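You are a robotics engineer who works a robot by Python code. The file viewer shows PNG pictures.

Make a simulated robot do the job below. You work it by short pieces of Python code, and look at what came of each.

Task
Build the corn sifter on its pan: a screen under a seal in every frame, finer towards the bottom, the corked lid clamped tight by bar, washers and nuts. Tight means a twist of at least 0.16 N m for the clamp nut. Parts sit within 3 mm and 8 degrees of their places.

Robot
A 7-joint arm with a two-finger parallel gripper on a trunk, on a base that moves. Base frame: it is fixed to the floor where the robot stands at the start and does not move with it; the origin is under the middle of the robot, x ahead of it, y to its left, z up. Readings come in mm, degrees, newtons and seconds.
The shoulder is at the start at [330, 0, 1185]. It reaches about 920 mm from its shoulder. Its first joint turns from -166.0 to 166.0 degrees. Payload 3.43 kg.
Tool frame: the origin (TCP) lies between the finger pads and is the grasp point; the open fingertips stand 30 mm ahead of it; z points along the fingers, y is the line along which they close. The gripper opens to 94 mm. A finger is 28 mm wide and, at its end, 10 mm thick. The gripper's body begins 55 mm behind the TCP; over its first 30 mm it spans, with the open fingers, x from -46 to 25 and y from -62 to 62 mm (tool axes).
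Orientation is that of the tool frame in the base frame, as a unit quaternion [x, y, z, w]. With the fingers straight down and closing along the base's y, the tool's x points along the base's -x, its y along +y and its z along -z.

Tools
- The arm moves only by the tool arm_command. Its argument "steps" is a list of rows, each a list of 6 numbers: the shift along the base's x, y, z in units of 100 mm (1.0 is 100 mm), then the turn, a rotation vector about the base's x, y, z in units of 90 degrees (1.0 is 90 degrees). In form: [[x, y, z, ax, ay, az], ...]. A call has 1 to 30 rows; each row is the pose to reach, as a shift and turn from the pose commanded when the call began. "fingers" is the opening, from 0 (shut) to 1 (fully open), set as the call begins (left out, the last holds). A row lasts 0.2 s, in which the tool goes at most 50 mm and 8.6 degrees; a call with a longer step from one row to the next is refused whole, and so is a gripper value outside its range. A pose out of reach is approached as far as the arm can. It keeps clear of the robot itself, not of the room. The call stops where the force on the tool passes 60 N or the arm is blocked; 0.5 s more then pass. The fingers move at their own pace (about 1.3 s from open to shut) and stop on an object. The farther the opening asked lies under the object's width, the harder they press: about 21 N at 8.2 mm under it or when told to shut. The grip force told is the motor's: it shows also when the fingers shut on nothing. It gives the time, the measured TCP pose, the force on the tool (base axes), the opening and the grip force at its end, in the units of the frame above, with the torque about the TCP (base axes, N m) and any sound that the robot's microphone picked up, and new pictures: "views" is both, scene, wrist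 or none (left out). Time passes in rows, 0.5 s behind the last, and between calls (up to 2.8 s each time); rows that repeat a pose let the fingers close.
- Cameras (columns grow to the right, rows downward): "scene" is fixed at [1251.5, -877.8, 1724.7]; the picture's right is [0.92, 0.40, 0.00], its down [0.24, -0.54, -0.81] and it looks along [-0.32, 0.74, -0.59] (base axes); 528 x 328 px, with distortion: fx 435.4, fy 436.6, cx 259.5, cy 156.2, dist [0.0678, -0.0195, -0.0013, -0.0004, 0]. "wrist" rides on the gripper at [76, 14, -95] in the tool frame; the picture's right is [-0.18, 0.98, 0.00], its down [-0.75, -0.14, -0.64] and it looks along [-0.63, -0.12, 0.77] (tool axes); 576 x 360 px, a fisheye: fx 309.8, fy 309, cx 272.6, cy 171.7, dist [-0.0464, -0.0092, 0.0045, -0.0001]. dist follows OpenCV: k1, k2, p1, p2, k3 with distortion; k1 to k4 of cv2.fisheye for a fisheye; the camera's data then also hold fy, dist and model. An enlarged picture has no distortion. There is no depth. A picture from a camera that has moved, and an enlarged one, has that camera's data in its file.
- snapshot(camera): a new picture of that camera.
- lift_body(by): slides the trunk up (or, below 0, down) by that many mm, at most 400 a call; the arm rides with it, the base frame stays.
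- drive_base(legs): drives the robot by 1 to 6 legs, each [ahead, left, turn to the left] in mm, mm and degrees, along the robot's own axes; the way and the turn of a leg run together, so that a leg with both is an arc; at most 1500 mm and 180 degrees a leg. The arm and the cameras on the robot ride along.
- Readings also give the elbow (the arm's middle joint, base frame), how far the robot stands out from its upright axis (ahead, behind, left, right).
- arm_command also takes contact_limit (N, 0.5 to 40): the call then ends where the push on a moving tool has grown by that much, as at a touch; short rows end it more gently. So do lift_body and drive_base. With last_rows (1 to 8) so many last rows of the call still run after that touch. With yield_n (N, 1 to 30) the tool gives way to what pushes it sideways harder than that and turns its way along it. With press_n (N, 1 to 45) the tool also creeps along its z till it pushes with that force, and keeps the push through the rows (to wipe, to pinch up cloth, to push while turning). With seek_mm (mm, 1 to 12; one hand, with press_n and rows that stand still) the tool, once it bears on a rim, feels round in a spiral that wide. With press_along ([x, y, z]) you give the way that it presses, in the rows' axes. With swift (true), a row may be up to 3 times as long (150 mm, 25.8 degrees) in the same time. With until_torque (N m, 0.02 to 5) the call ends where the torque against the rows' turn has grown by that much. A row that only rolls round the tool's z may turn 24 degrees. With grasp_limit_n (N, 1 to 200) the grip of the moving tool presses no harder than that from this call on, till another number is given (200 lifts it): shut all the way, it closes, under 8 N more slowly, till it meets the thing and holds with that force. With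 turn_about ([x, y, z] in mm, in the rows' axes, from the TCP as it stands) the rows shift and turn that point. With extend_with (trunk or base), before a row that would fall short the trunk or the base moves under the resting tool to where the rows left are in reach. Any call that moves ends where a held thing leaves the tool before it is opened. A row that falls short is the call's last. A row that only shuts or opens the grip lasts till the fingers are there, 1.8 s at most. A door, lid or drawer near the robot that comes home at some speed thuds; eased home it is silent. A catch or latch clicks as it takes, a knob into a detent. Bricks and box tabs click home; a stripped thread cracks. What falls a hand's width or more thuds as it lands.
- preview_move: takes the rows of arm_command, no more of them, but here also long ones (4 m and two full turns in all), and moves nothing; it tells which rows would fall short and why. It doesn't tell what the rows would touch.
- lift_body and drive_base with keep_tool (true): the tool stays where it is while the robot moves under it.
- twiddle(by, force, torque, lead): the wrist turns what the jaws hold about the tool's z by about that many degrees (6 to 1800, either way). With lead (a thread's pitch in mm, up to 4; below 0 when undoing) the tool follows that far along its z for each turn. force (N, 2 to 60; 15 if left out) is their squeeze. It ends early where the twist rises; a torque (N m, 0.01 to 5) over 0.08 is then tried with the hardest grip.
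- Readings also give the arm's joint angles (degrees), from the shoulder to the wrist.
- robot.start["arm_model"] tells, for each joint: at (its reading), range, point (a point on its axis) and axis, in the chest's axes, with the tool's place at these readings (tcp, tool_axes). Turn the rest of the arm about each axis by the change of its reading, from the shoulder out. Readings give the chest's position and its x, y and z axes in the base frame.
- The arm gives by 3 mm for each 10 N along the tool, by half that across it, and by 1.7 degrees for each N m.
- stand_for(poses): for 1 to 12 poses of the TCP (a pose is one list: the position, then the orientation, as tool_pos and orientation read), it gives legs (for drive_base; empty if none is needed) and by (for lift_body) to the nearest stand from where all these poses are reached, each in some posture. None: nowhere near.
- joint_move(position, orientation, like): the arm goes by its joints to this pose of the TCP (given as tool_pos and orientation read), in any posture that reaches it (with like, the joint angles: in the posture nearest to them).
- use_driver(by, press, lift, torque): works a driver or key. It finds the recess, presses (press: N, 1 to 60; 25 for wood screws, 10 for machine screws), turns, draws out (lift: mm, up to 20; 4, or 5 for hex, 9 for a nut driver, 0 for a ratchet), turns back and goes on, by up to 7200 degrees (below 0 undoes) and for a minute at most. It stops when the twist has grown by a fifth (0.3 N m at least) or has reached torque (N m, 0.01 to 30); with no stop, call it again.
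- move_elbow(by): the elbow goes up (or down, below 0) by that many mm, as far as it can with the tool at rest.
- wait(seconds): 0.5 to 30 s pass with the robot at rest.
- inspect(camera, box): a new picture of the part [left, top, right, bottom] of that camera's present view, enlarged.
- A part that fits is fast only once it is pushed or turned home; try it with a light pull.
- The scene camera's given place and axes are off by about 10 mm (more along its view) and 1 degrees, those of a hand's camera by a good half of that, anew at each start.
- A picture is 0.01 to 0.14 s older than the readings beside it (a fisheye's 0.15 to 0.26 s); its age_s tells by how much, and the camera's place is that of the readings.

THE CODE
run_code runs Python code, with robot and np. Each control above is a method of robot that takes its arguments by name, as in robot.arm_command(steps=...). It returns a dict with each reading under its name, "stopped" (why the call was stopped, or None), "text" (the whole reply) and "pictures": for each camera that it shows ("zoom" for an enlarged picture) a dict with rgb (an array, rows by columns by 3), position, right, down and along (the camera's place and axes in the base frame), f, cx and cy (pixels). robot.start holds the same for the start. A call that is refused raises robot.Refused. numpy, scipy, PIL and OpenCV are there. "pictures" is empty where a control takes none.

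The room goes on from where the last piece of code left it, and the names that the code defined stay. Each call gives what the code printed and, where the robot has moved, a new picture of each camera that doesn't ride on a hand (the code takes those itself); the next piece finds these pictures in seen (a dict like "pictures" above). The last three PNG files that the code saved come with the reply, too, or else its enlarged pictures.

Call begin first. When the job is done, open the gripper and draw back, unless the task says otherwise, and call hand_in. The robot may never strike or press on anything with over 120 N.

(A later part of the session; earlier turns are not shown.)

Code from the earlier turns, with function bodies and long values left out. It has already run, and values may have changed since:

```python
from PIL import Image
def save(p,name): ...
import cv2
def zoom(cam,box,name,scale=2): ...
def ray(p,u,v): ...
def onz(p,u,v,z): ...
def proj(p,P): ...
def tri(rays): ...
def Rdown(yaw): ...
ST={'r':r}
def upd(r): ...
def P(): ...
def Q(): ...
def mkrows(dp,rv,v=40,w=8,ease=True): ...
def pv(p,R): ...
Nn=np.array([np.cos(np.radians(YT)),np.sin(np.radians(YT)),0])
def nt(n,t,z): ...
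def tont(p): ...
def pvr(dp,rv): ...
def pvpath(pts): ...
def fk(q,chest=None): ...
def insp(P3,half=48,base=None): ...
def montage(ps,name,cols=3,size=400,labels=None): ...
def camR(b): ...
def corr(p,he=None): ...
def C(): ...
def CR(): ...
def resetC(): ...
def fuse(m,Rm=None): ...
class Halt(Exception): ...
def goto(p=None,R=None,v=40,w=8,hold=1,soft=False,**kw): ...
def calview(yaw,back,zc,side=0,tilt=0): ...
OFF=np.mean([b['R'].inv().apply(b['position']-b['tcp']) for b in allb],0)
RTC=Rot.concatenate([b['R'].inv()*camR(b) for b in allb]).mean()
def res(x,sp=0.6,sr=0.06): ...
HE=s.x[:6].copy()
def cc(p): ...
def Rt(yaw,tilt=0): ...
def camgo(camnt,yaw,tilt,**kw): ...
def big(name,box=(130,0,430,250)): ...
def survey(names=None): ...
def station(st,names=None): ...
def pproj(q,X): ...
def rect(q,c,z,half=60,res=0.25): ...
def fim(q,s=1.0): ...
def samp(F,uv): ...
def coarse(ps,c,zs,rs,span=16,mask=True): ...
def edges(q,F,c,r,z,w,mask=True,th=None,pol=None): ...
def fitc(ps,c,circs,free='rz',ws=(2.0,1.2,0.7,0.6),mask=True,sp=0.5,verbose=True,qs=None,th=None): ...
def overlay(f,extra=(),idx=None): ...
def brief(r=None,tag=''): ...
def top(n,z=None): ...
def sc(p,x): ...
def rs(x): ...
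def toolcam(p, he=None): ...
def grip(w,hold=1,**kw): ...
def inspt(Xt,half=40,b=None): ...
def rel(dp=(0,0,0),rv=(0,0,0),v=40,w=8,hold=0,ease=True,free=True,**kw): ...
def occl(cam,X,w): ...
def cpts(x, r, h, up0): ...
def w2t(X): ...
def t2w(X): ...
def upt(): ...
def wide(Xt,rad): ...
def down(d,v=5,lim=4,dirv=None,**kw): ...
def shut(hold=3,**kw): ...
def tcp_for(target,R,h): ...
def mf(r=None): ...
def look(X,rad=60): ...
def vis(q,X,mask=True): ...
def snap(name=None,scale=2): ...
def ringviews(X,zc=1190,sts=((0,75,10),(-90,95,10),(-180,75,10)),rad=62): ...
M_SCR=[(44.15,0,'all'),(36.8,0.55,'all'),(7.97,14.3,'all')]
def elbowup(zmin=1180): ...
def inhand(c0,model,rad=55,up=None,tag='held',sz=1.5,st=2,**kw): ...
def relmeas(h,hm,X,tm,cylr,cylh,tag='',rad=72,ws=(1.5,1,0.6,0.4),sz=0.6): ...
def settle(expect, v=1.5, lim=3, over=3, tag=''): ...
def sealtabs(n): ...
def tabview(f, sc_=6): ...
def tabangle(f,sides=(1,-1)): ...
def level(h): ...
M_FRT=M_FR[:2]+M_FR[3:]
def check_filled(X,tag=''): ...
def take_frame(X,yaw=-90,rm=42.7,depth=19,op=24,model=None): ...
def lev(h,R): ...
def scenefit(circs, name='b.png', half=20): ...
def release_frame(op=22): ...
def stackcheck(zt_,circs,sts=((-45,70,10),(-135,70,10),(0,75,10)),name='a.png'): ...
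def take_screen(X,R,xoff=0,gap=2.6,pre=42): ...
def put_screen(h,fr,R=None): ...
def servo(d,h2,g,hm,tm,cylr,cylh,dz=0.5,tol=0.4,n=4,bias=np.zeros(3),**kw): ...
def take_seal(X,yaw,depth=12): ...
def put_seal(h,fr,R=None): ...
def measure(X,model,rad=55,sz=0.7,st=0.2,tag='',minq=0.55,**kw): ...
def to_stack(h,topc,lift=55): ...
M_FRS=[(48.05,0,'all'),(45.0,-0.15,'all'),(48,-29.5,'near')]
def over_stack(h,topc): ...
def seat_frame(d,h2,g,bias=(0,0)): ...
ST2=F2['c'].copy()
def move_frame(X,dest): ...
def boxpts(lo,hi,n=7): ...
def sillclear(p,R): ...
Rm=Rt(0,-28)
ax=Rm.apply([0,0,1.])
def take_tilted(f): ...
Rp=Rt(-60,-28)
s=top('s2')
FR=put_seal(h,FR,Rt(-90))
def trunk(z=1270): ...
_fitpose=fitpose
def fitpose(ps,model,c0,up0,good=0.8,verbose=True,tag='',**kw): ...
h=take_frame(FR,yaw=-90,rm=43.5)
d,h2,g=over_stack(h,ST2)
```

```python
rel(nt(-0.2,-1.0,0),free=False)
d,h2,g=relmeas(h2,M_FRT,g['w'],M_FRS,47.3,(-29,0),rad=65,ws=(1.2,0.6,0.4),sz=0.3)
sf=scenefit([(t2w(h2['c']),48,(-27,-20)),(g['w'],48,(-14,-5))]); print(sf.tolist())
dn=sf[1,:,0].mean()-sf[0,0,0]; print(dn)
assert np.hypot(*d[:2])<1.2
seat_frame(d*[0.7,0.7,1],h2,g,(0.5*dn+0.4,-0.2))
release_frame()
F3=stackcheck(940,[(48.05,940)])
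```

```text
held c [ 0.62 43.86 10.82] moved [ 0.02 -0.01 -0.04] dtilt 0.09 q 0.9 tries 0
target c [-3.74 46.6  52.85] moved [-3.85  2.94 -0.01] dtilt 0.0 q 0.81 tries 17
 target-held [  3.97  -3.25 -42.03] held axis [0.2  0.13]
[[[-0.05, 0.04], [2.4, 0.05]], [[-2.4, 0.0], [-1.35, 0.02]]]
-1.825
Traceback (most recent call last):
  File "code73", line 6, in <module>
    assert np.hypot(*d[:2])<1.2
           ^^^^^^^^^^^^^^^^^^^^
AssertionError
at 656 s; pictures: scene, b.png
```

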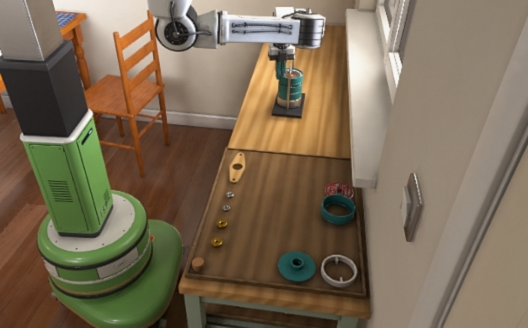

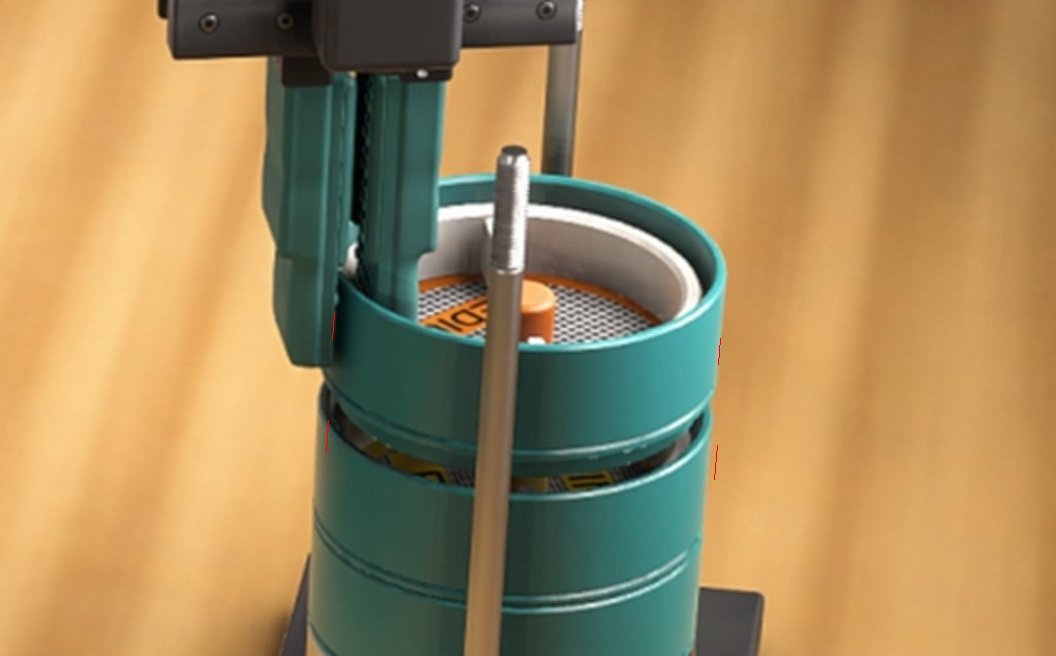

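```python
def lowmeas(h2,X,hm=None,tm=None,name='a.png'):
    rel(hold=2); hm=hm or M_FRT; tm=tm or [(48.05,0,'all'),(47.4,0.5,'all')][:1]+[(48,-29.5,'near')]
    c=w2t(X); cam=OFF+RTC.apply(HE[:3]); u=(cam-c)*[1,1,0]; u/=np.linalg.norm(u)
    p=wide(h2['c'],60); h3=fitpose(p,hm,h2['c'],h2['up'],sz=0.5,st=0.7,ws=(1.0,0.6,0.4),tag='held',good=0)
    p2=wide(c+38*u,42)
    g=fitpose(p2,tm,c,upt(),sz=0.3,st=0.1,cyl=[(h3['c'],h3['up'],47.0,-29,0)],ws=(1.3,0.8,0.5),tag='target',good=0); g['w']=t2w(g['c'])
    d=CR().apply(g['c']-h3['c']); print('target-held',tont(d).round(2))
    Image.fromarray(cv2.resize(g['ims'][0],None,fx=2,fy=2,interpolation=cv2.INTER_CUBIC)).save(name); return d,h3,g
X=t2w(h2['c'])+nt(-0.2,-0.2,-42.0)
d,h2,g=lowmeas(h2,X)
sf=scenefit([(t2w(h2['c']),48,(-27,-20)),(g['w'],48,(-14,-5))]); print(sf.tolist())
```

```text
held c [ 0.64 43.82 10.73] moved [ 0.02 -0.05 -0.09] dtilt 0.1 q 0.85 tries 0
target c [ 0.88 44.85 52.81] moved [ 0.59  1.49 -0.  ] dtilt 0.01 q 0.61 tries 0
target-held [  1.14   0.76 -42.07]
[[[0.0, 0.05], [-0.5, 0.03]], [[-1.45, 0.03], [-1.2, 0.05]]]
at 664 s; pictures: scene, a.png, b.png
```

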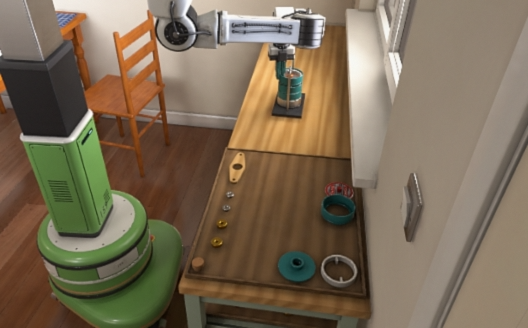

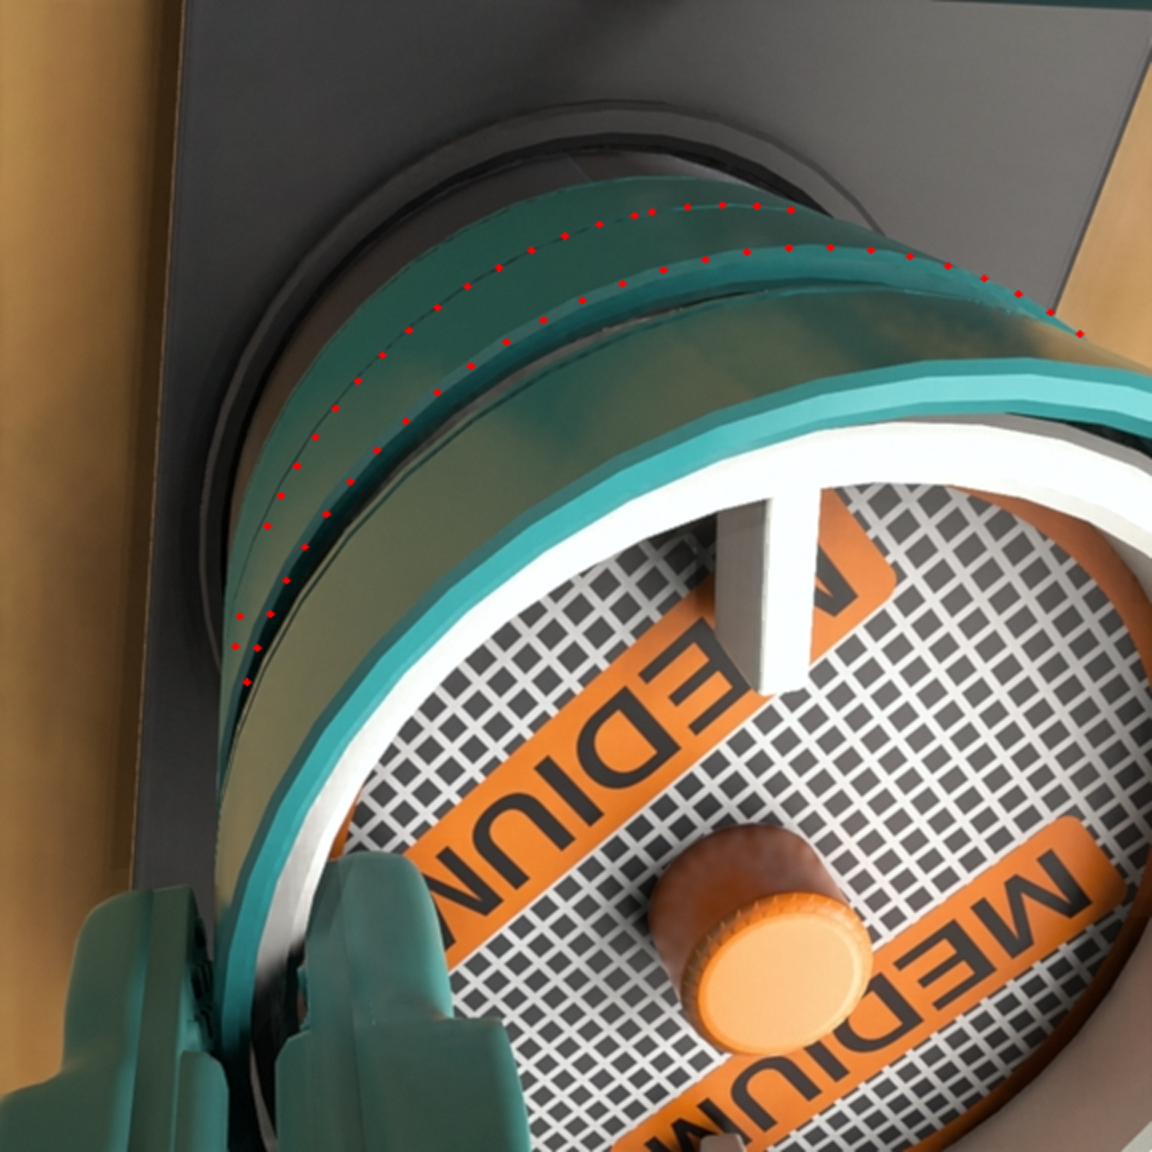

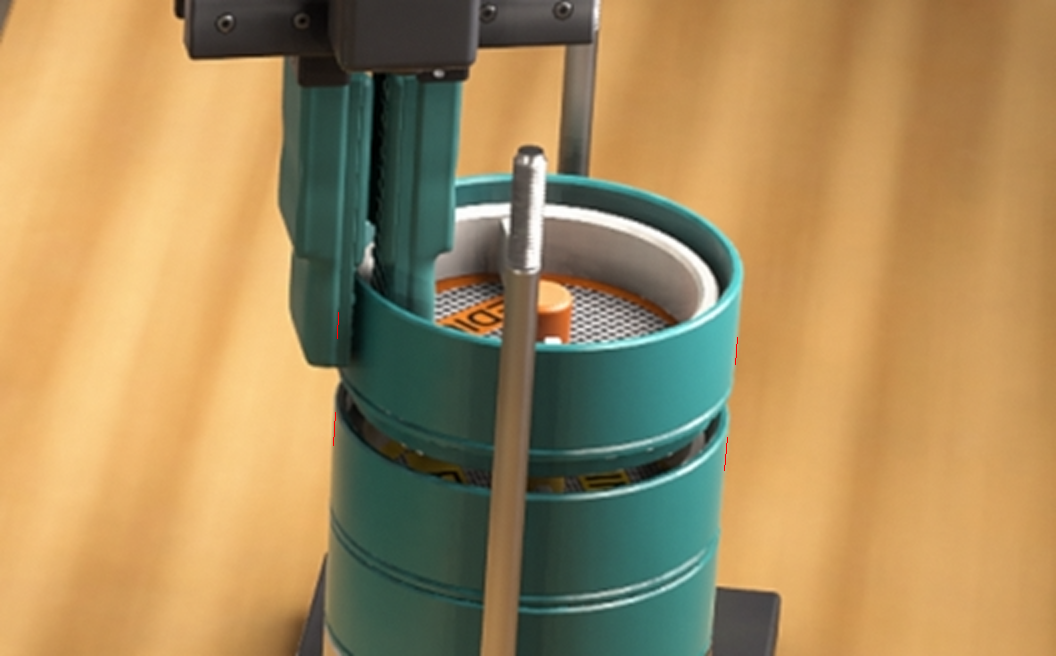

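```python
g['w']=t2w(h2['c'])+nt(-0.2,0.6,-42.05)
seat_frame(nt(-0.2,0.6,-42.05),h2,g,(0.55,-0.3))
release_frame()
F3=stackcheck(940,[(48.05,940)])
```

```text
went 9.8 of 11.5 stopped F [-0.2 -0.4  1. ] T [0.01 0.02 0.01]
[-0.38 -0.3   1.56] [ 0.02 -0.01 -0.03]
[-1.   -0.85  3.64] [0.02 0.04 0.02]
[[[1.1, 0.05], [0.5, 0.03]], [[0.0, 0.03], [0.25, 0.06]]]
  rod offs [[-0.89, -0.75], [-0.96, -1.7]]
  rod offs [[1.21, 0.54], [1.18, -0.26]]
  rod offs [[-0.6, -0.68]]
[893.4 406.6 939.9] [[48.05, 939.92]] inl 264 / 269 off 0.4
stack - rods mid [-0.06  0.02] z [939.9]
at 695 s; pictures: scene, c.png, a.png, b.png
```

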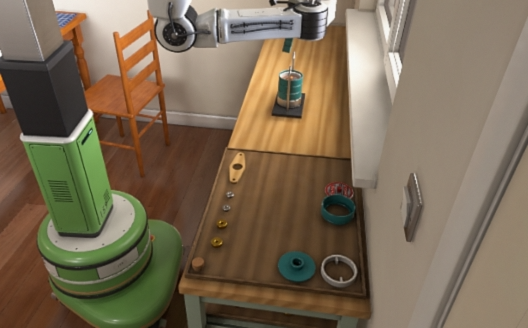

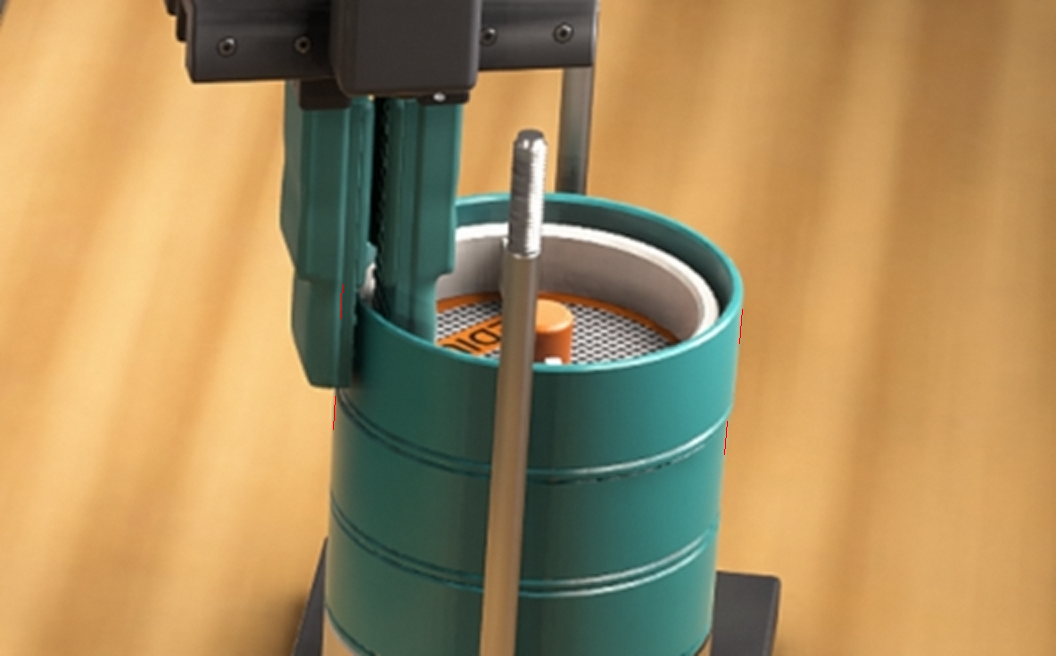

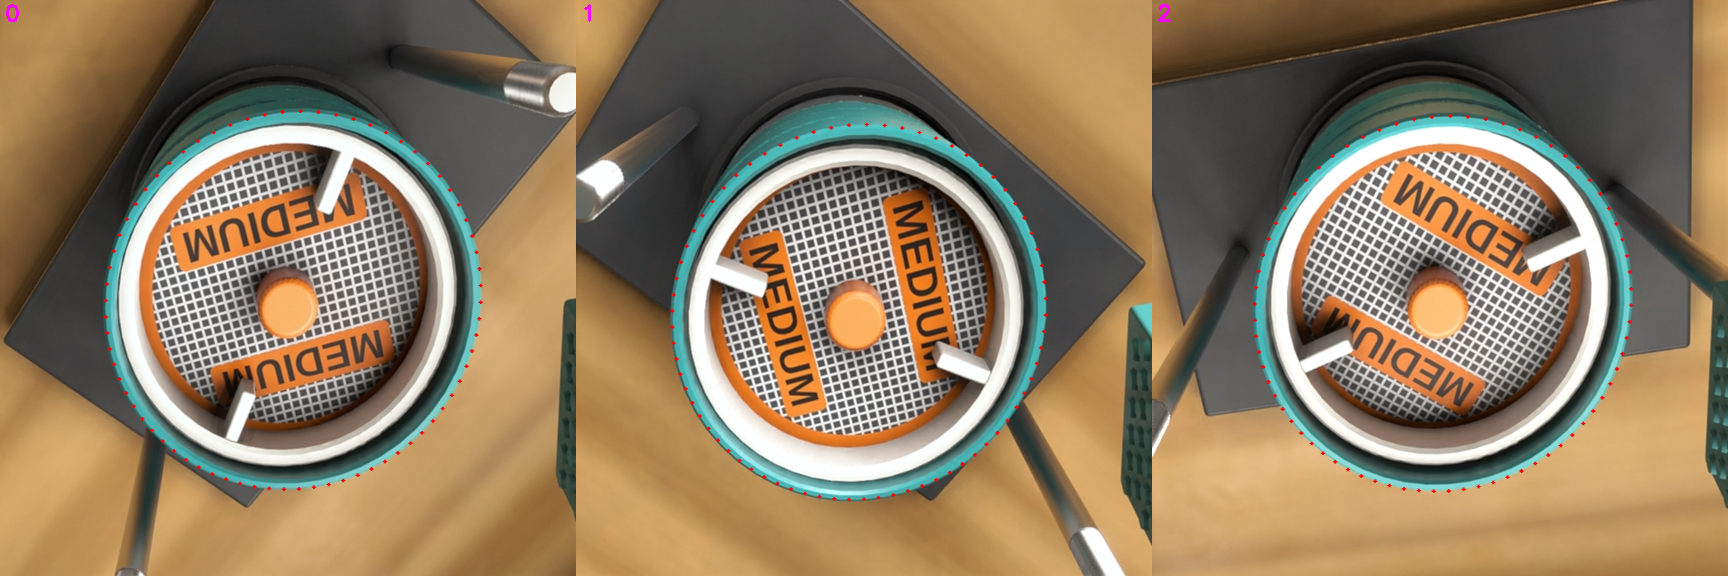

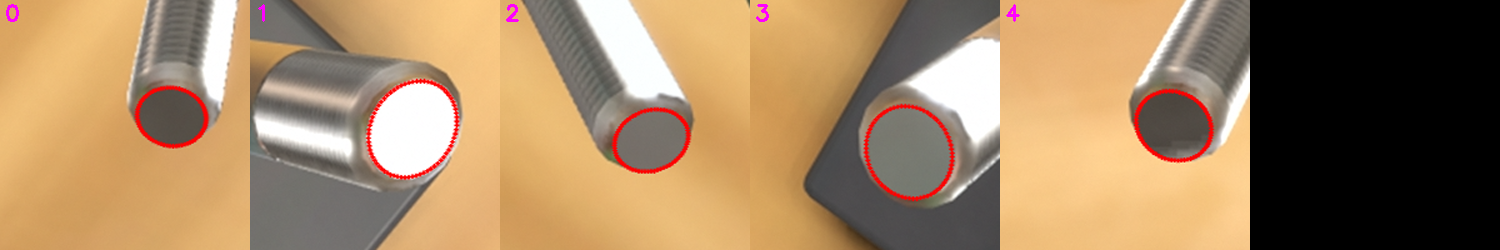

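```python
ST3=F3['c'].copy(); ST3[2]=940.1
goto(nt(900,200,1085),Rt(-60)); goto(nt(930,-100,980),Rt(-90)); trunk(); elbowup(1200)
pg=tcp_for(top('f3'),Rt(-90),[0,45.4,12]); print([sillclear(pg+[0,0,u],Rt(-90)) for u in(0,30,70)])
```

```text
[(5.2, 65.2, 924.5), (5.2, 65.2, 954.5), (5.2, 65.2, 994.5)]
at 699 s; pictures: scene
```

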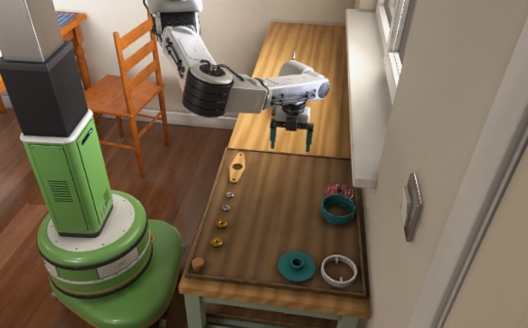

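```python
FR=move_frame(top('f3'),nt(890,-300,843)); print(tont(FR)); brief()
```

```text
every row is in reach
 t 705.6 ntz [1040.6 -217.2  923.8] C [1040.7 -216.8  924.3] yaw,tilt,roll [-90.1   0.3  -0. ] F [0.1 0.2 0. ] T [-0.01  0.   -0.01] w 24.0 g 0.1 elb [ 766. -366. 1236.] j [  72   86 -108   90  -93   72  -67] | stop: None 
!! pose off by [-1.9  2.9 -0.9]
frame c [-1.3  46.18 42.91] moved [-1.3   0.78 -1.09] dtilt 0.12 q 0.99 tries 0
 t 711.8 ntz [1041.9 -218.9  855.3] C [1041.5 -217.9  855.6] yaw,tilt,roll [-90.1  -0.3  -0. ] F [-0.1 -0.2  0.5] T [ 0.01 -0.04 -0.01] w 4.2 g 20.9 elb [ 771. -352. 1191.] j [  71   80 -112   84  -99   68  -69] | stop: None ['mean force: [0.13, 0.02, 0.13]']
held c [ 0.33 45.85 12.81] moved [0.33 0.45 0.81] dtilt 0.27 q 0.93 tries 0
 t 714.2 ntz [1040.3 -217.6  916.3] C [1041.2 -217.6  915.7] yaw,tilt,roll [-90.1  -0.2   0. ] F [ 0.2 -0.1 -1. ] T [-0.03  0.05  0.  ] w 4.1 g 21.2 elb [ 767. -361. 1230.] j [  72   85 -109   89  -95   72  -67] | stop: None ['mean force: [-0.28, -0.19, -0.66]']
 went 14.5 of 15 stopped F [-0.7 -0.6 -1.8] T [ 0.02  0.05 -0.03]
frame c [ 0.53 46.06 66.24] moved [ 0.52 -0.18 -0.29] dtilt 0.07 q 1.0 tries 0
[ 889.7623533  -299.82972276  843.37608768]
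 t 725.9 ntz [ 843.  -299.2  909.3] C [ 843.7 -300.3  909.6] yaw,tilt,roll [-90.1  -0.3  -0. ] F [0.2 0.4 0.5] T [0.02 0.03 0.01] w 22.1 g 0.2 elb [ 566. -407. 1261.] j [ 104   92 -117  113  -99   65  -74] | stop: None ['mean force: [-0.24, 0.07, 0.01]']
at 726 s; pictures: scene, a.png
```

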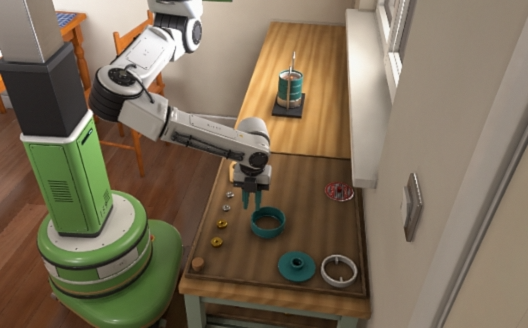

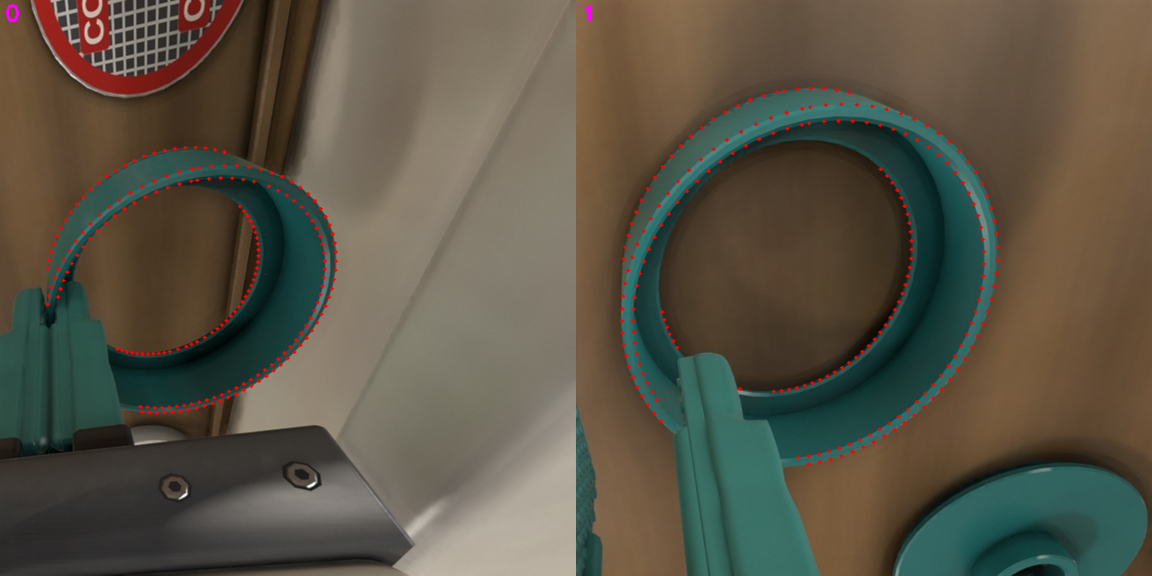

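```python
X=top('coarse'); X[2]=810; tc=X+[0,0,6.3]-Rm.apply([6,0,30])
t=pvpath([(nt(900,-200,960),Rt(-60)),(nt(950,-114,960),Rm),(tc-ax*90,Rm),(tc,Rm),(tc-ax*70,Rm),(nt(900,-200,930),Rt(-30,-28))]); print(t); assert 'every row' in t
rel((0,0,50)); goto(nt(900,-200,960),Rt(-60),fingers=36/94); goto(nt(950,-114,960),Rm); elbowup(1180)
goto(tc-ax*90,Rm,v=20); brief()
r=rel(ax*48,v=5,ease=False,contact_limit=4); assert not r['stopped']
f=measure(X,M_SCR,tag='screen')
h=take_tilted(f); montage(h['ims'],'c.png',1,576)
goto(nt(920,-200,935),Rt(-30,-28),v=25); goto(tcp_for(FR+[0,0,60],Rp,h['c']),Rp,v=25); brief()
FR,off=put_screen(h,FR,Rp); brief()
```

```text
every row is in reach
 t 732.6 ntz [1041.9 -115.7  924.9] C [1042.9 -114.6  925. ] yaw,tilt,roll [  0.  -27.9   0.1] F [-0.3  0.5 -0.8] T [ 0.02  0.   -0.01] w 36.2 g 0.0 elb [ 786. -351. 1276.] j [  68   95 -114  116 -124   51 -113] | stop: None 
screen c [ 8.6  -0.37 75.54] moved [-0.14 -0.51 -1.83] dtilt 0.21 q 0.87 tries 0
screen c [ 9.34  0.54 57.75] moved [0.41 0.52 0.19] dtilt 0.16 q 0.93 tries 0
held c [10.03 -0.63 36.1 ] moved [ 1.09 -0.65  0.53] dtilt 0.19 q 0.99 tries 2
 t 740.8 ntz [1086.4 -112.5  847.1] C [1084.4 -114.2  846.9] yaw,tilt,roll [  0.  -27.9   0.1] F [ 0.2 -0.5 -0.3] T [ 0.02 -0.01  0.  ] w 14.6 g 21.6 elb [ 815. -327. 1212.] j [  62   86 -119  101 -129   46 -116] | stop: None ['mean force: [-0.09, -0.02, 0.1]']
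held c [ 9.76  0.07 35.61] moved [-0.27  0.7  -0.49] dtilt 0.36 q 0.95 tries 0
 t 748.3 ntz [ 885.5 -293.2  940.2] C [ 885.6 -292.9  939.5] yaw,tilt,roll [-59.6 -28.    0.3] F [-0.3 -0.  -0.7] T [-0.01  0.   -0.01] w 14.6 g 21.1 elb [ 612. -406. 1266.] j [  96   95 -111  129 -128   76  -74] | stop: None 
held c [10.02  0.16 35.33] moved [ 0.27  0.09 -0.28] dtilt 0.31 q 0.93 tries 0
target c [26.35 -2.14 68.01] moved [-0.04 -1.84  0.5 ] dtilt 0.2 q 0.98 tries 0
 target-held [ -1.66  -1.71 -36.52] held axis [ 0.16 -0.3 ]
held c [10.04  0.13 35.17] moved [ 0.02 -0.03 -0.16] dtilt 0.1 q 0.95 tries 0
target c [15.71  1.46 46.73] moved [-0.33  1.3  -0.12] dtilt 0.14 q 0.94 tries 0
 target-held [  1.31   0.38 -12.87] held axis [ 0.2  -0.21]
held c [10.05  0.14 35.16] moved [ 0.    0.   -0.02] dtilt 0.03 q 0.95 tries 0
target c [15.99  0.44 45.95] moved [ 0.25  0.17 -0.2 ] dtilt 0.17 q 0.94 tries 0
 target-held [  0.12   0.39 -12.32] held axis [ 0.21 -0.18]
held c [10.07  0.13 35.12] moved [ 0.02 -0.   -0.04] dtilt 0.01 q 0.94 tries 0
target c [16.02  0.46 45.53] moved [ 0.42  0.22 -0.06] dtilt 0.2 q 0.96 tries 0
 target-held [  0.05   0.56 -11.99] held axis [ 0.2  -0.19]
held c [10.05  0.14 35.15] moved [-0.01  0.    0.04] dtilt 0.02 q 0.95 tries 0
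target c [14.81  0.8  45.44] moved [-0.71  0.56  0.21] dtilt 0.18 q 0.94 tries 0
 target-held [  0.85  -0.13 -11.32] held axis [ 0.22 -0.17]
held c [10.06  0.14 35.14] moved [ 0.01 -0.   -0.01] dtilt 0.02 q 0.95 tries 0
target c [15.01 -0.15 44.98] moved [ 0.11 -0.52  0.15] dtilt 0.18 q 0.94 tries 0
 target-held [ -0.16  -0.29 -11.01] held axis [ 0.2  -0.18]
 went 34.1 of 35.0 stopped F [-0.1  0.1  0.5] T [-0.04 -0.02 -0.03]
[-0.44  0.26  3.17]
frame c [23.77  1.2  62.01] moved [-0.34  1.13 -0.91] dtilt 0.1 q 0.89 tries 0
screen c [34.59  1.03 83.18] moved [-0.3  -0.14 -0.22] dtilt 0.21 q 0.9 tries 0
screen rel [ -0.05  -0.26 -23.77]
 t 769.0 ntz [ 885.4 -293.5  908.5] C [ 886.  -293.6  910. ] yaw,tilt,roll [-59.7 -27.5   0.2] F [-0.1 -0.4  0. ] T [0.02 0.03 0.  ] w 69.7 g 0.1 elb [ 618. -407. 1245.] j [  96   94 -114  127 -130   74  -74] | stop: None ['mean force: [-0.08, 0.2, 0.22]']
at 769 s; pictures: scene, c.png, a.png, b.png
```

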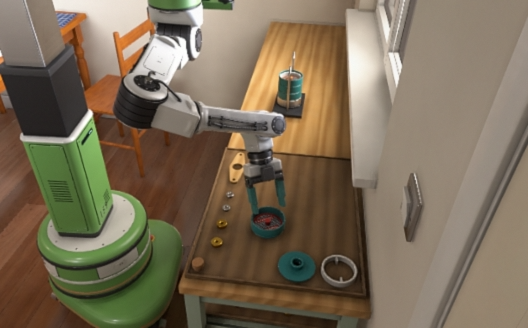

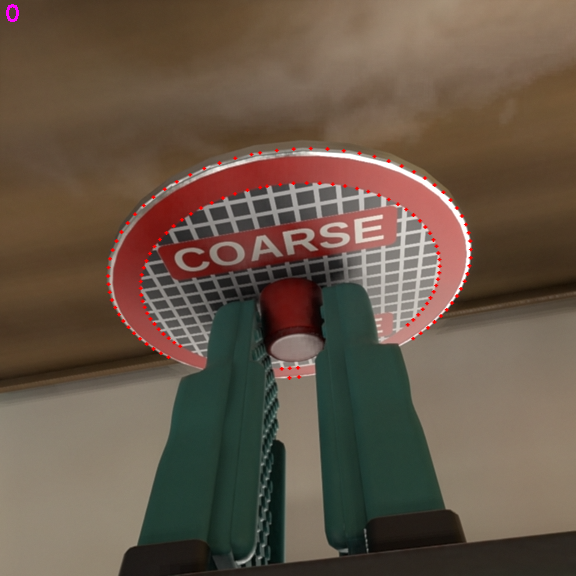

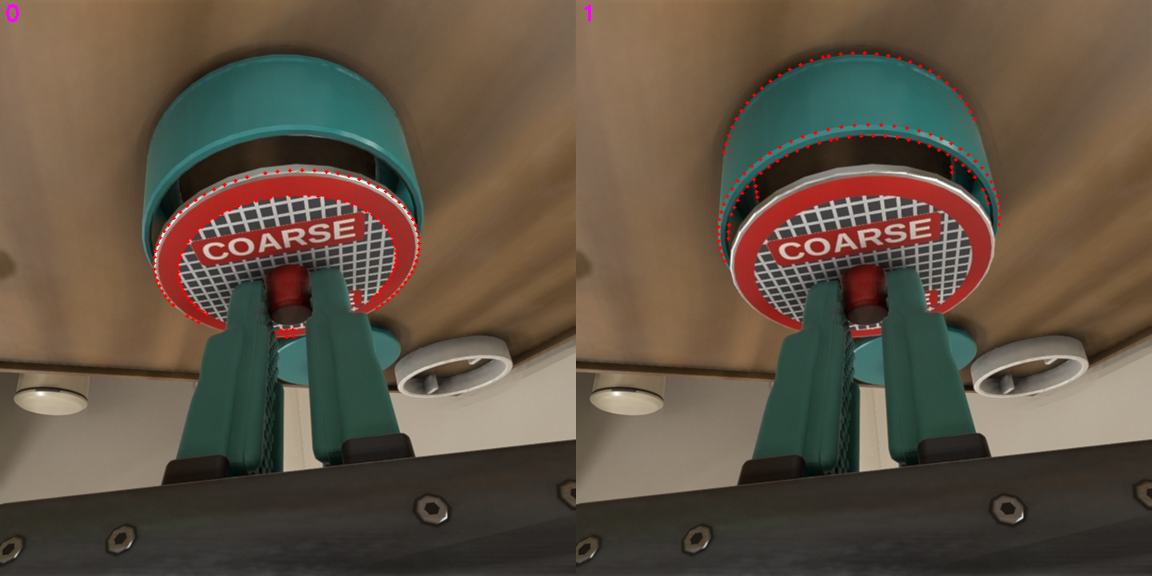

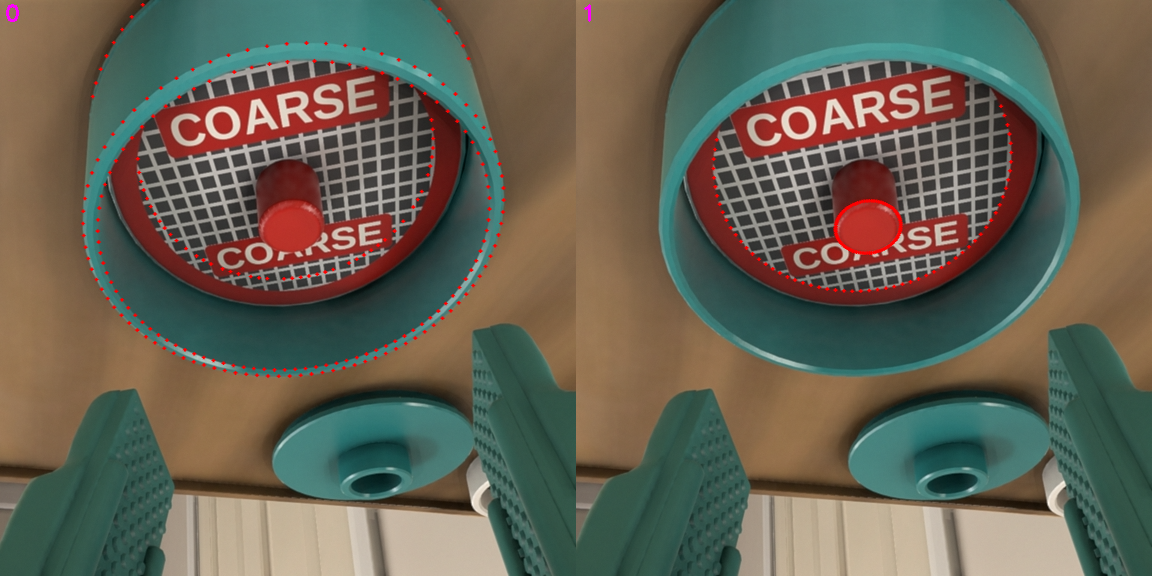

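```python
s=top('s4'); s[2]=824.6; Rg=Rt(-81); pg=tcp_for(s,Rg,[-19.5,0,18])
print([sillclear(pg+[0,0,u],Rg) for u in(0,40,80)])
t=pvpath([(nt(900,-330,955),Rt(-70,-14)),(pg+[0,0,90]-Nn*70,Rg),(pg+[0,0,70],Rg),(pg,Rg)]); print(t); assert 'every row' in t
rel((0,0,45),v=20); goto(pg+[0,0,90]-Nn*70,Rg,v=30,fingers=10/94); 
r=rel(pg+[0,0,65]-C(),v=5,ease=False,contact_limit=4); assert not r['stopped']; brief()
h=take_seal(s,-81)
rel(nt(-60,0,15),v=20); goto(tcp_for(FR+[0,0,80],Rt(-90),h['c']),Rt(-90),v=30)
FR[2]=843.3; FR=put_seal(h,FR,Rt(-90)); brief()
```

```text
[(35.8, 17.9, 912.6), (35.8, 17.9, 952.6), (37.4, 17.9, 992.6)]
every row is in reach
 t 775.6 ntz [1086.8 -413.5  908. ] C [1085.2 -413.1  907.7] yaw,tilt,roll [-81.2  -0.3  -0. ] F [-0.1  0.2  0.2] T [ 0.01 -0.02 -0.05] w 10.1 g 0.0 elb [ 769. -357. 1193.] j [  71   83 -103   52  -87   75 -114] | stop: None 
seal c [-17.42  -0.32  56.83] moved [ 1.7   0.01 -0.98] dtilt 0.15 q 0.91 tries 0
tab off [np.float64(-0.4166666666666667)]
seal c [-21.38  -0.77  35.41] moved [-1.89 -0.76  0.41] dtilt 0.15 q 0.96 tries 0
held c [-18.4    1.54  18.19] moved [1.1  1.54 0.19] dtilt 0.17 q 0.91 tries 0
held c [-24.06   0.11  18.5 ] moved [-0.56  0.11  0.31] dtilt 0.18 q 0.93 tries 0
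held c [-23.43   0.24  18.71] moved [0.07 0.24 0.2 ] dtilt 0.18 q 0.91 tries 0
 t 785.4 ntz [1085.1 -408.   843.9] C [1084.5 -408.7  843.2] yaw,tilt,roll [-81.3  -0.2   0. ] F [ 0.8 -0.8  0.2] T [ 0.03  0.02 -0.03] w 3.0 g 20.6 elb [ 779. -342. 1157.] j [  69   78 -105   47  -89   70 -116] | stop: None ['mean force: [0.37, 0.05, 0.1]']
held c [-23.17   0.18  17.86] moved [ 0.26 -0.06 -0.84] dtilt 0.73 q 0.79 tries 17
held c [-23.11   0.14  18.02] moved [ 0.06 -0.04  0.16] dtilt 0.23 q 0.9 tries 0
target c [-24.2   -0.72  59.88] moved [-0.45 -0.93 -0.04] dtilt 0.05 q 0.98 tries 0
 target-held [ -0.88  -0.64 -41.87] held axis [ 0.15 -0.16]
held c [-23.09   0.15  18.06] moved [0.02 0.   0.04] dtilt 0.11 q 0.91 tries 0
target c [-22.9   -0.39  42.3 ] moved [ 0.47 -0.53  0.28] dtilt 0.09 q 0.95 tries 0
 target-held [ -0.54   0.45 -24.24] held axis [ 0.17 -0.26]
held c [-23.09   0.15  18.08] moved [ 0.   -0.    0.02] dtilt 0.02 q 0.91 tries 0
target c [-22.86  -0.36  42.16] moved [ 0.33 -0.33  0.36] dtilt 0.1 q 0.96 tries 0
 target-held [ -0.51   0.49 -24.08] held axis [ 0.18 -0.28]
held c [-23.09   0.15  18.08] moved [0.   0.01 0.  ] dtilt 0.01 q 0.92 tries 0
target c [-23.91   0.46  41.57] moved [-0.74  0.49 -0.09] dtilt 0.15 q 0.94 tries 0
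 target-held [  0.3   -0.57 -23.5 ] held axis [ 0.19 -0.29]
held c [-23.1    0.15  18.07] moved [-0.01 -0.   -0.  ] dtilt 0.02 q 0.91 tries 0
target c [-23.9    0.52  41.2 ] moved [-0.36  0.26  0.12] dtilt 0.18 q 0.94 tries 0
 target-held [  0.37  -0.55 -23.13] held axis [ 0.2  -0.28]
held c [-23.09   0.14  18.07] moved [ 0.01 -0.01 -0.  ] dtilt 0.02 q 0.91 tries 0
target c [-22.87   0.28  40.84] moved [ 0.67 -0.    0.14] dtilt 0.18 q 0.95 tries 0
 target-held [  0.13   0.47 -22.77] held axis [ 0.22 -0.29]
 went 28.2 of 29.1 stopped F [ 0.1 -0.7 -0.4] T [ 0.01 -0.01  0.05]
[-0.36 -0.24  0.87]
frame c [-0.69  1.27 61.92] moved [-0.33  1.09 -0.51] dtilt 0.1 q 0.98 tries 0
seal c [-1.22  1.09 68.48] moved [-0.45 -0.19  0.26] dtilt 0.3 q 0.9 tries 0
screen c [-0.92  1.18 85.57] moved [ 0.06 -0.13 -0.45] dtilt 0.88 q 0.86 tries 0
 frame [ 890.9 -300.   843. ] seal rel [-0.18 -0.46 -6.56] screen rel [ -0.11   0.02 -23.65]
 t 813.0 ntz [ 889.4 -300.9  904.9] C [ 889.7 -300.   905. ] yaw,tilt,roll [-90.1   0.6   0.2] F [ 0.  -0.2  0.4] T [-0.01 -0.03 -0.03] w 80.3 g 0.1 elb [ 596. -403. 1218.] j [  99   88 -111  107  -98   71  -76] | stop: None ['mean force: [0.18, 0.2, 0.13]']
at 813 s; pictures: scene, c.png, a.png, b.png
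```

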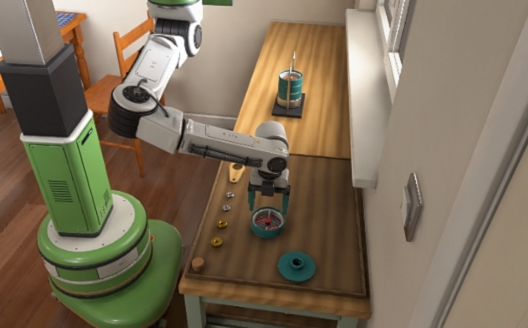

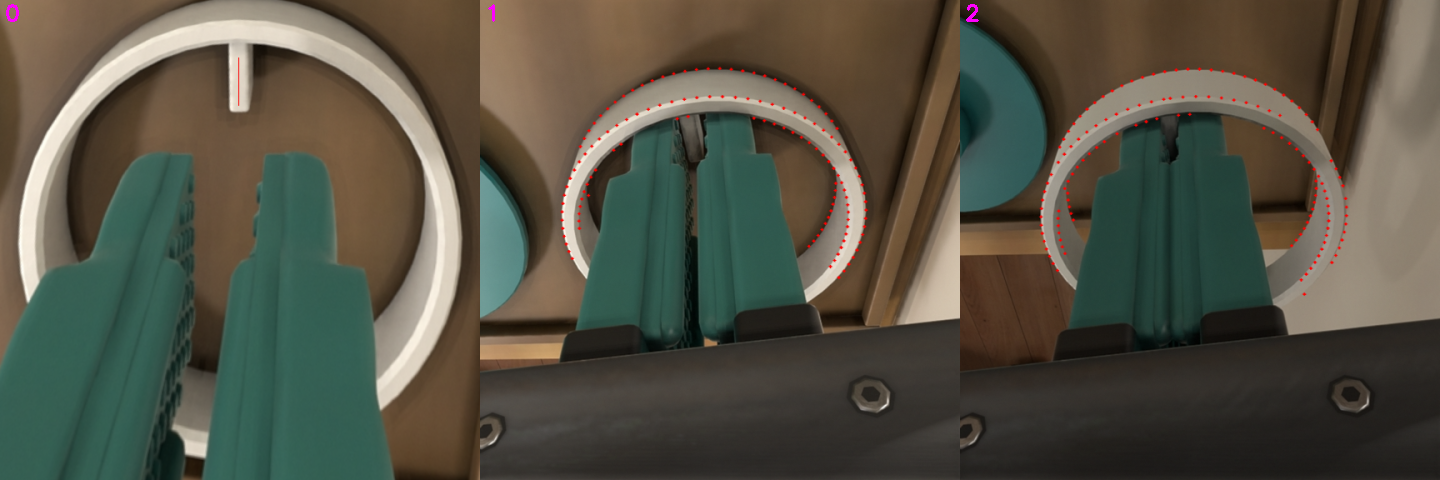

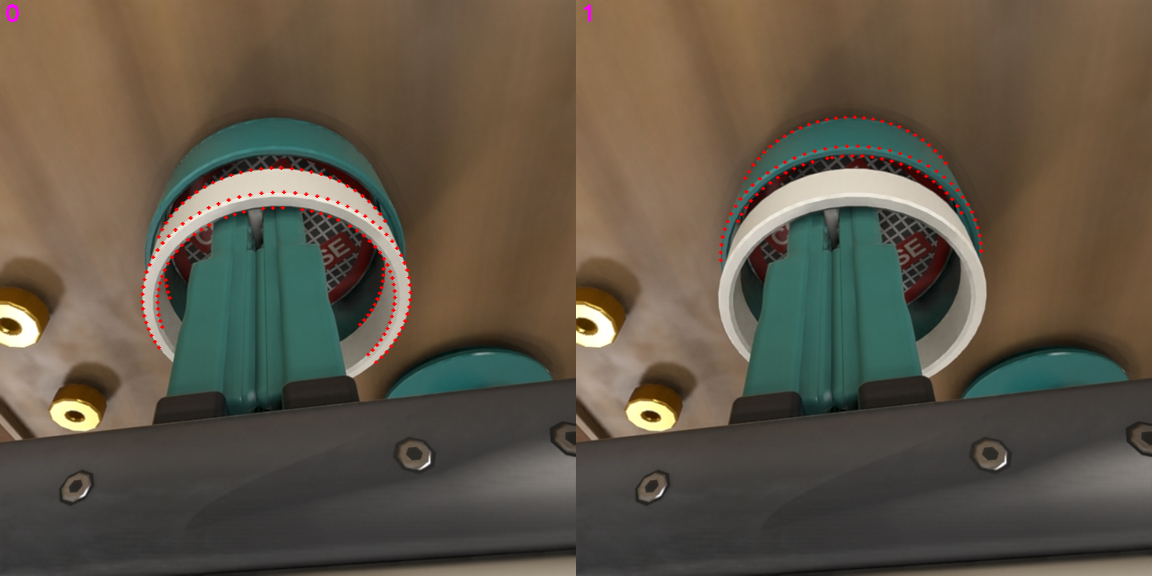

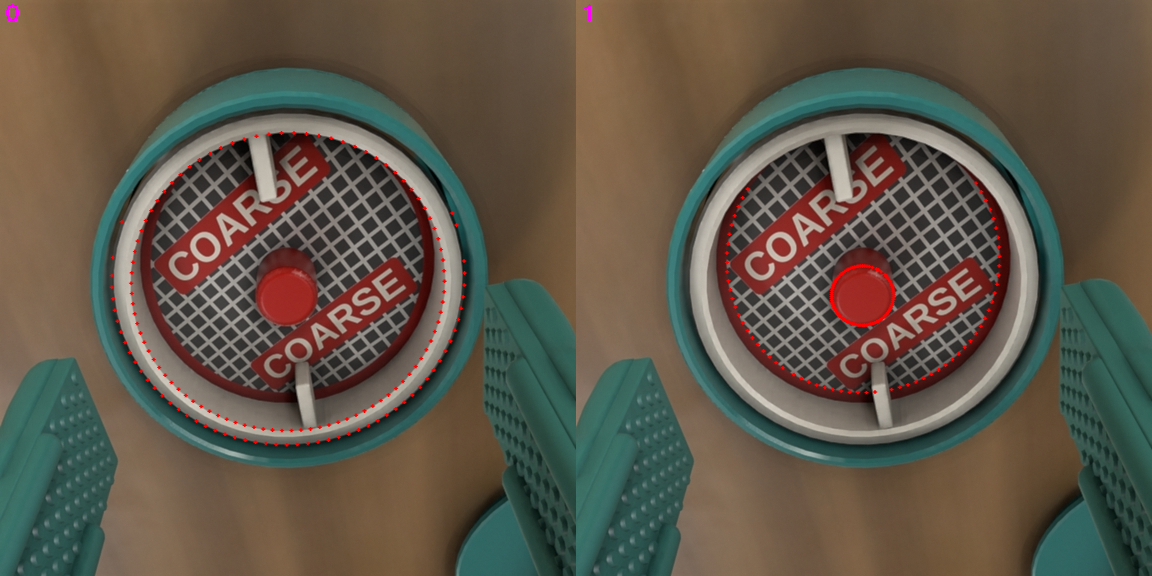

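```python
FR[2]=843.3
h=take_frame(FR,yaw=-90,rm=43.5)
to_stack(h,ST3,lift=36+26)
d,h2,g=relmeas(h,M_FRT,ST3,M_FRS,48,(-30,0),rad=75,ws=(2,1.2,0.6,0.4)); montage(h2['ims']+g['ims'],'c.png',2,576)
print(scenefit([(t2w(h2['c']),48,(-27,-20)),(g['w'],48,(-14,-5))]).tolist())
assert np.hypot(*d[:2])<2.5
rel([d[0]*0.7,d[1]*0.7,d[2]+44],v=8,free=False)
d,h2,g=lowmeas(h2,g['w'])
sf=scenefit([(t2w(h2['c']),48,(-27,-20)),(g['w'],48,(-14,-5))]); print(sf.tolist())
```

```text
frame c [-0.89 41.85 44.64] moved [-0.57 -1.58  0.55] dtilt 0.09 q 0.88 tries 0
 t 824.7 ntz [ 846.7 -300.   853.3] C [ 845.8 -300.6  853.7] yaw,tilt,roll [-90.1   0.2  -0.3] F [-0.9  0.2  0.3] T [-0.02 -0.01 -0.05] w 8.0 g 20.8 elb [ 563. -402. 1195.] j [ 104   84 -117  109 -106   67  -76] | stop: None ['mean force: [-0.3, 0.17, 0.06]']
held c [-0.01 44.03 10.55] moved [-0.01  0.53 -0.45] dtilt 0.5 q 0.96 tries 0
 t 828.3 ntz [ 845.  -300.7  912. ] C [ 845.7 -300.6  913.4] yaw,tilt,roll [-90.    0.2  -0.1] F [ 0.  -0.3 -1.1] T [0.   0.05 0.02] w 8.0 g 21.2 elb [ 552. -402. 1234.] j [ 106   90 -111  114  -99   70  -76] | stop: None ['mean force: [-0.05, 0.22, -1.23]']
 t 840.5 ntz [ 736.8  395.4 1014.2] C [ 736.1  395.3 1012.9] yaw,tilt,roll [-75.    0.2  -0.4] F [-0.6  0.2 -0.4] T [0.02 0.11 0.  ] w 8.0 g 20.4 elb [ 929.  128. 1251.] j [-16  89 -96 101 -92  84  16] | stop: None 
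held c [ 0.07 43.94 10.35] moved [ 0.09 -0.09 -0.2 ] dtilt 0.15 q 0.86 tries 0
target c [ 1.14 43.59 72.46] moved [1.08 0.01 0.01] dtilt 0.08 q 0.85 tries 0
 target-held [ -0.19   1.23 -62.11] held axis [-0.03  0.14]
[[[-0.15, 0.05], [2.4, 0.05]], [[0.05, 0.05], [-0.1, 0.06]]]
held c [ 0.12 43.9  10.22] moved [ 0.04 -0.04 -0.13] dtilt 0.09 q 0.88 tries 0
target c [-0.39 43.4  54.31] moved [-0.71 -0.24 -0.03] dtilt 0.02 q 0.88 tries 0
target-held [ -0.06  -0.42 -44.1 ]
[[[0.2, 0.05], [-0.3, 0.04]], [[0.2, 0.05], [-0.0, 0.06]]]
at 859 s; pictures: scene, c.png, a.png, b.png
```

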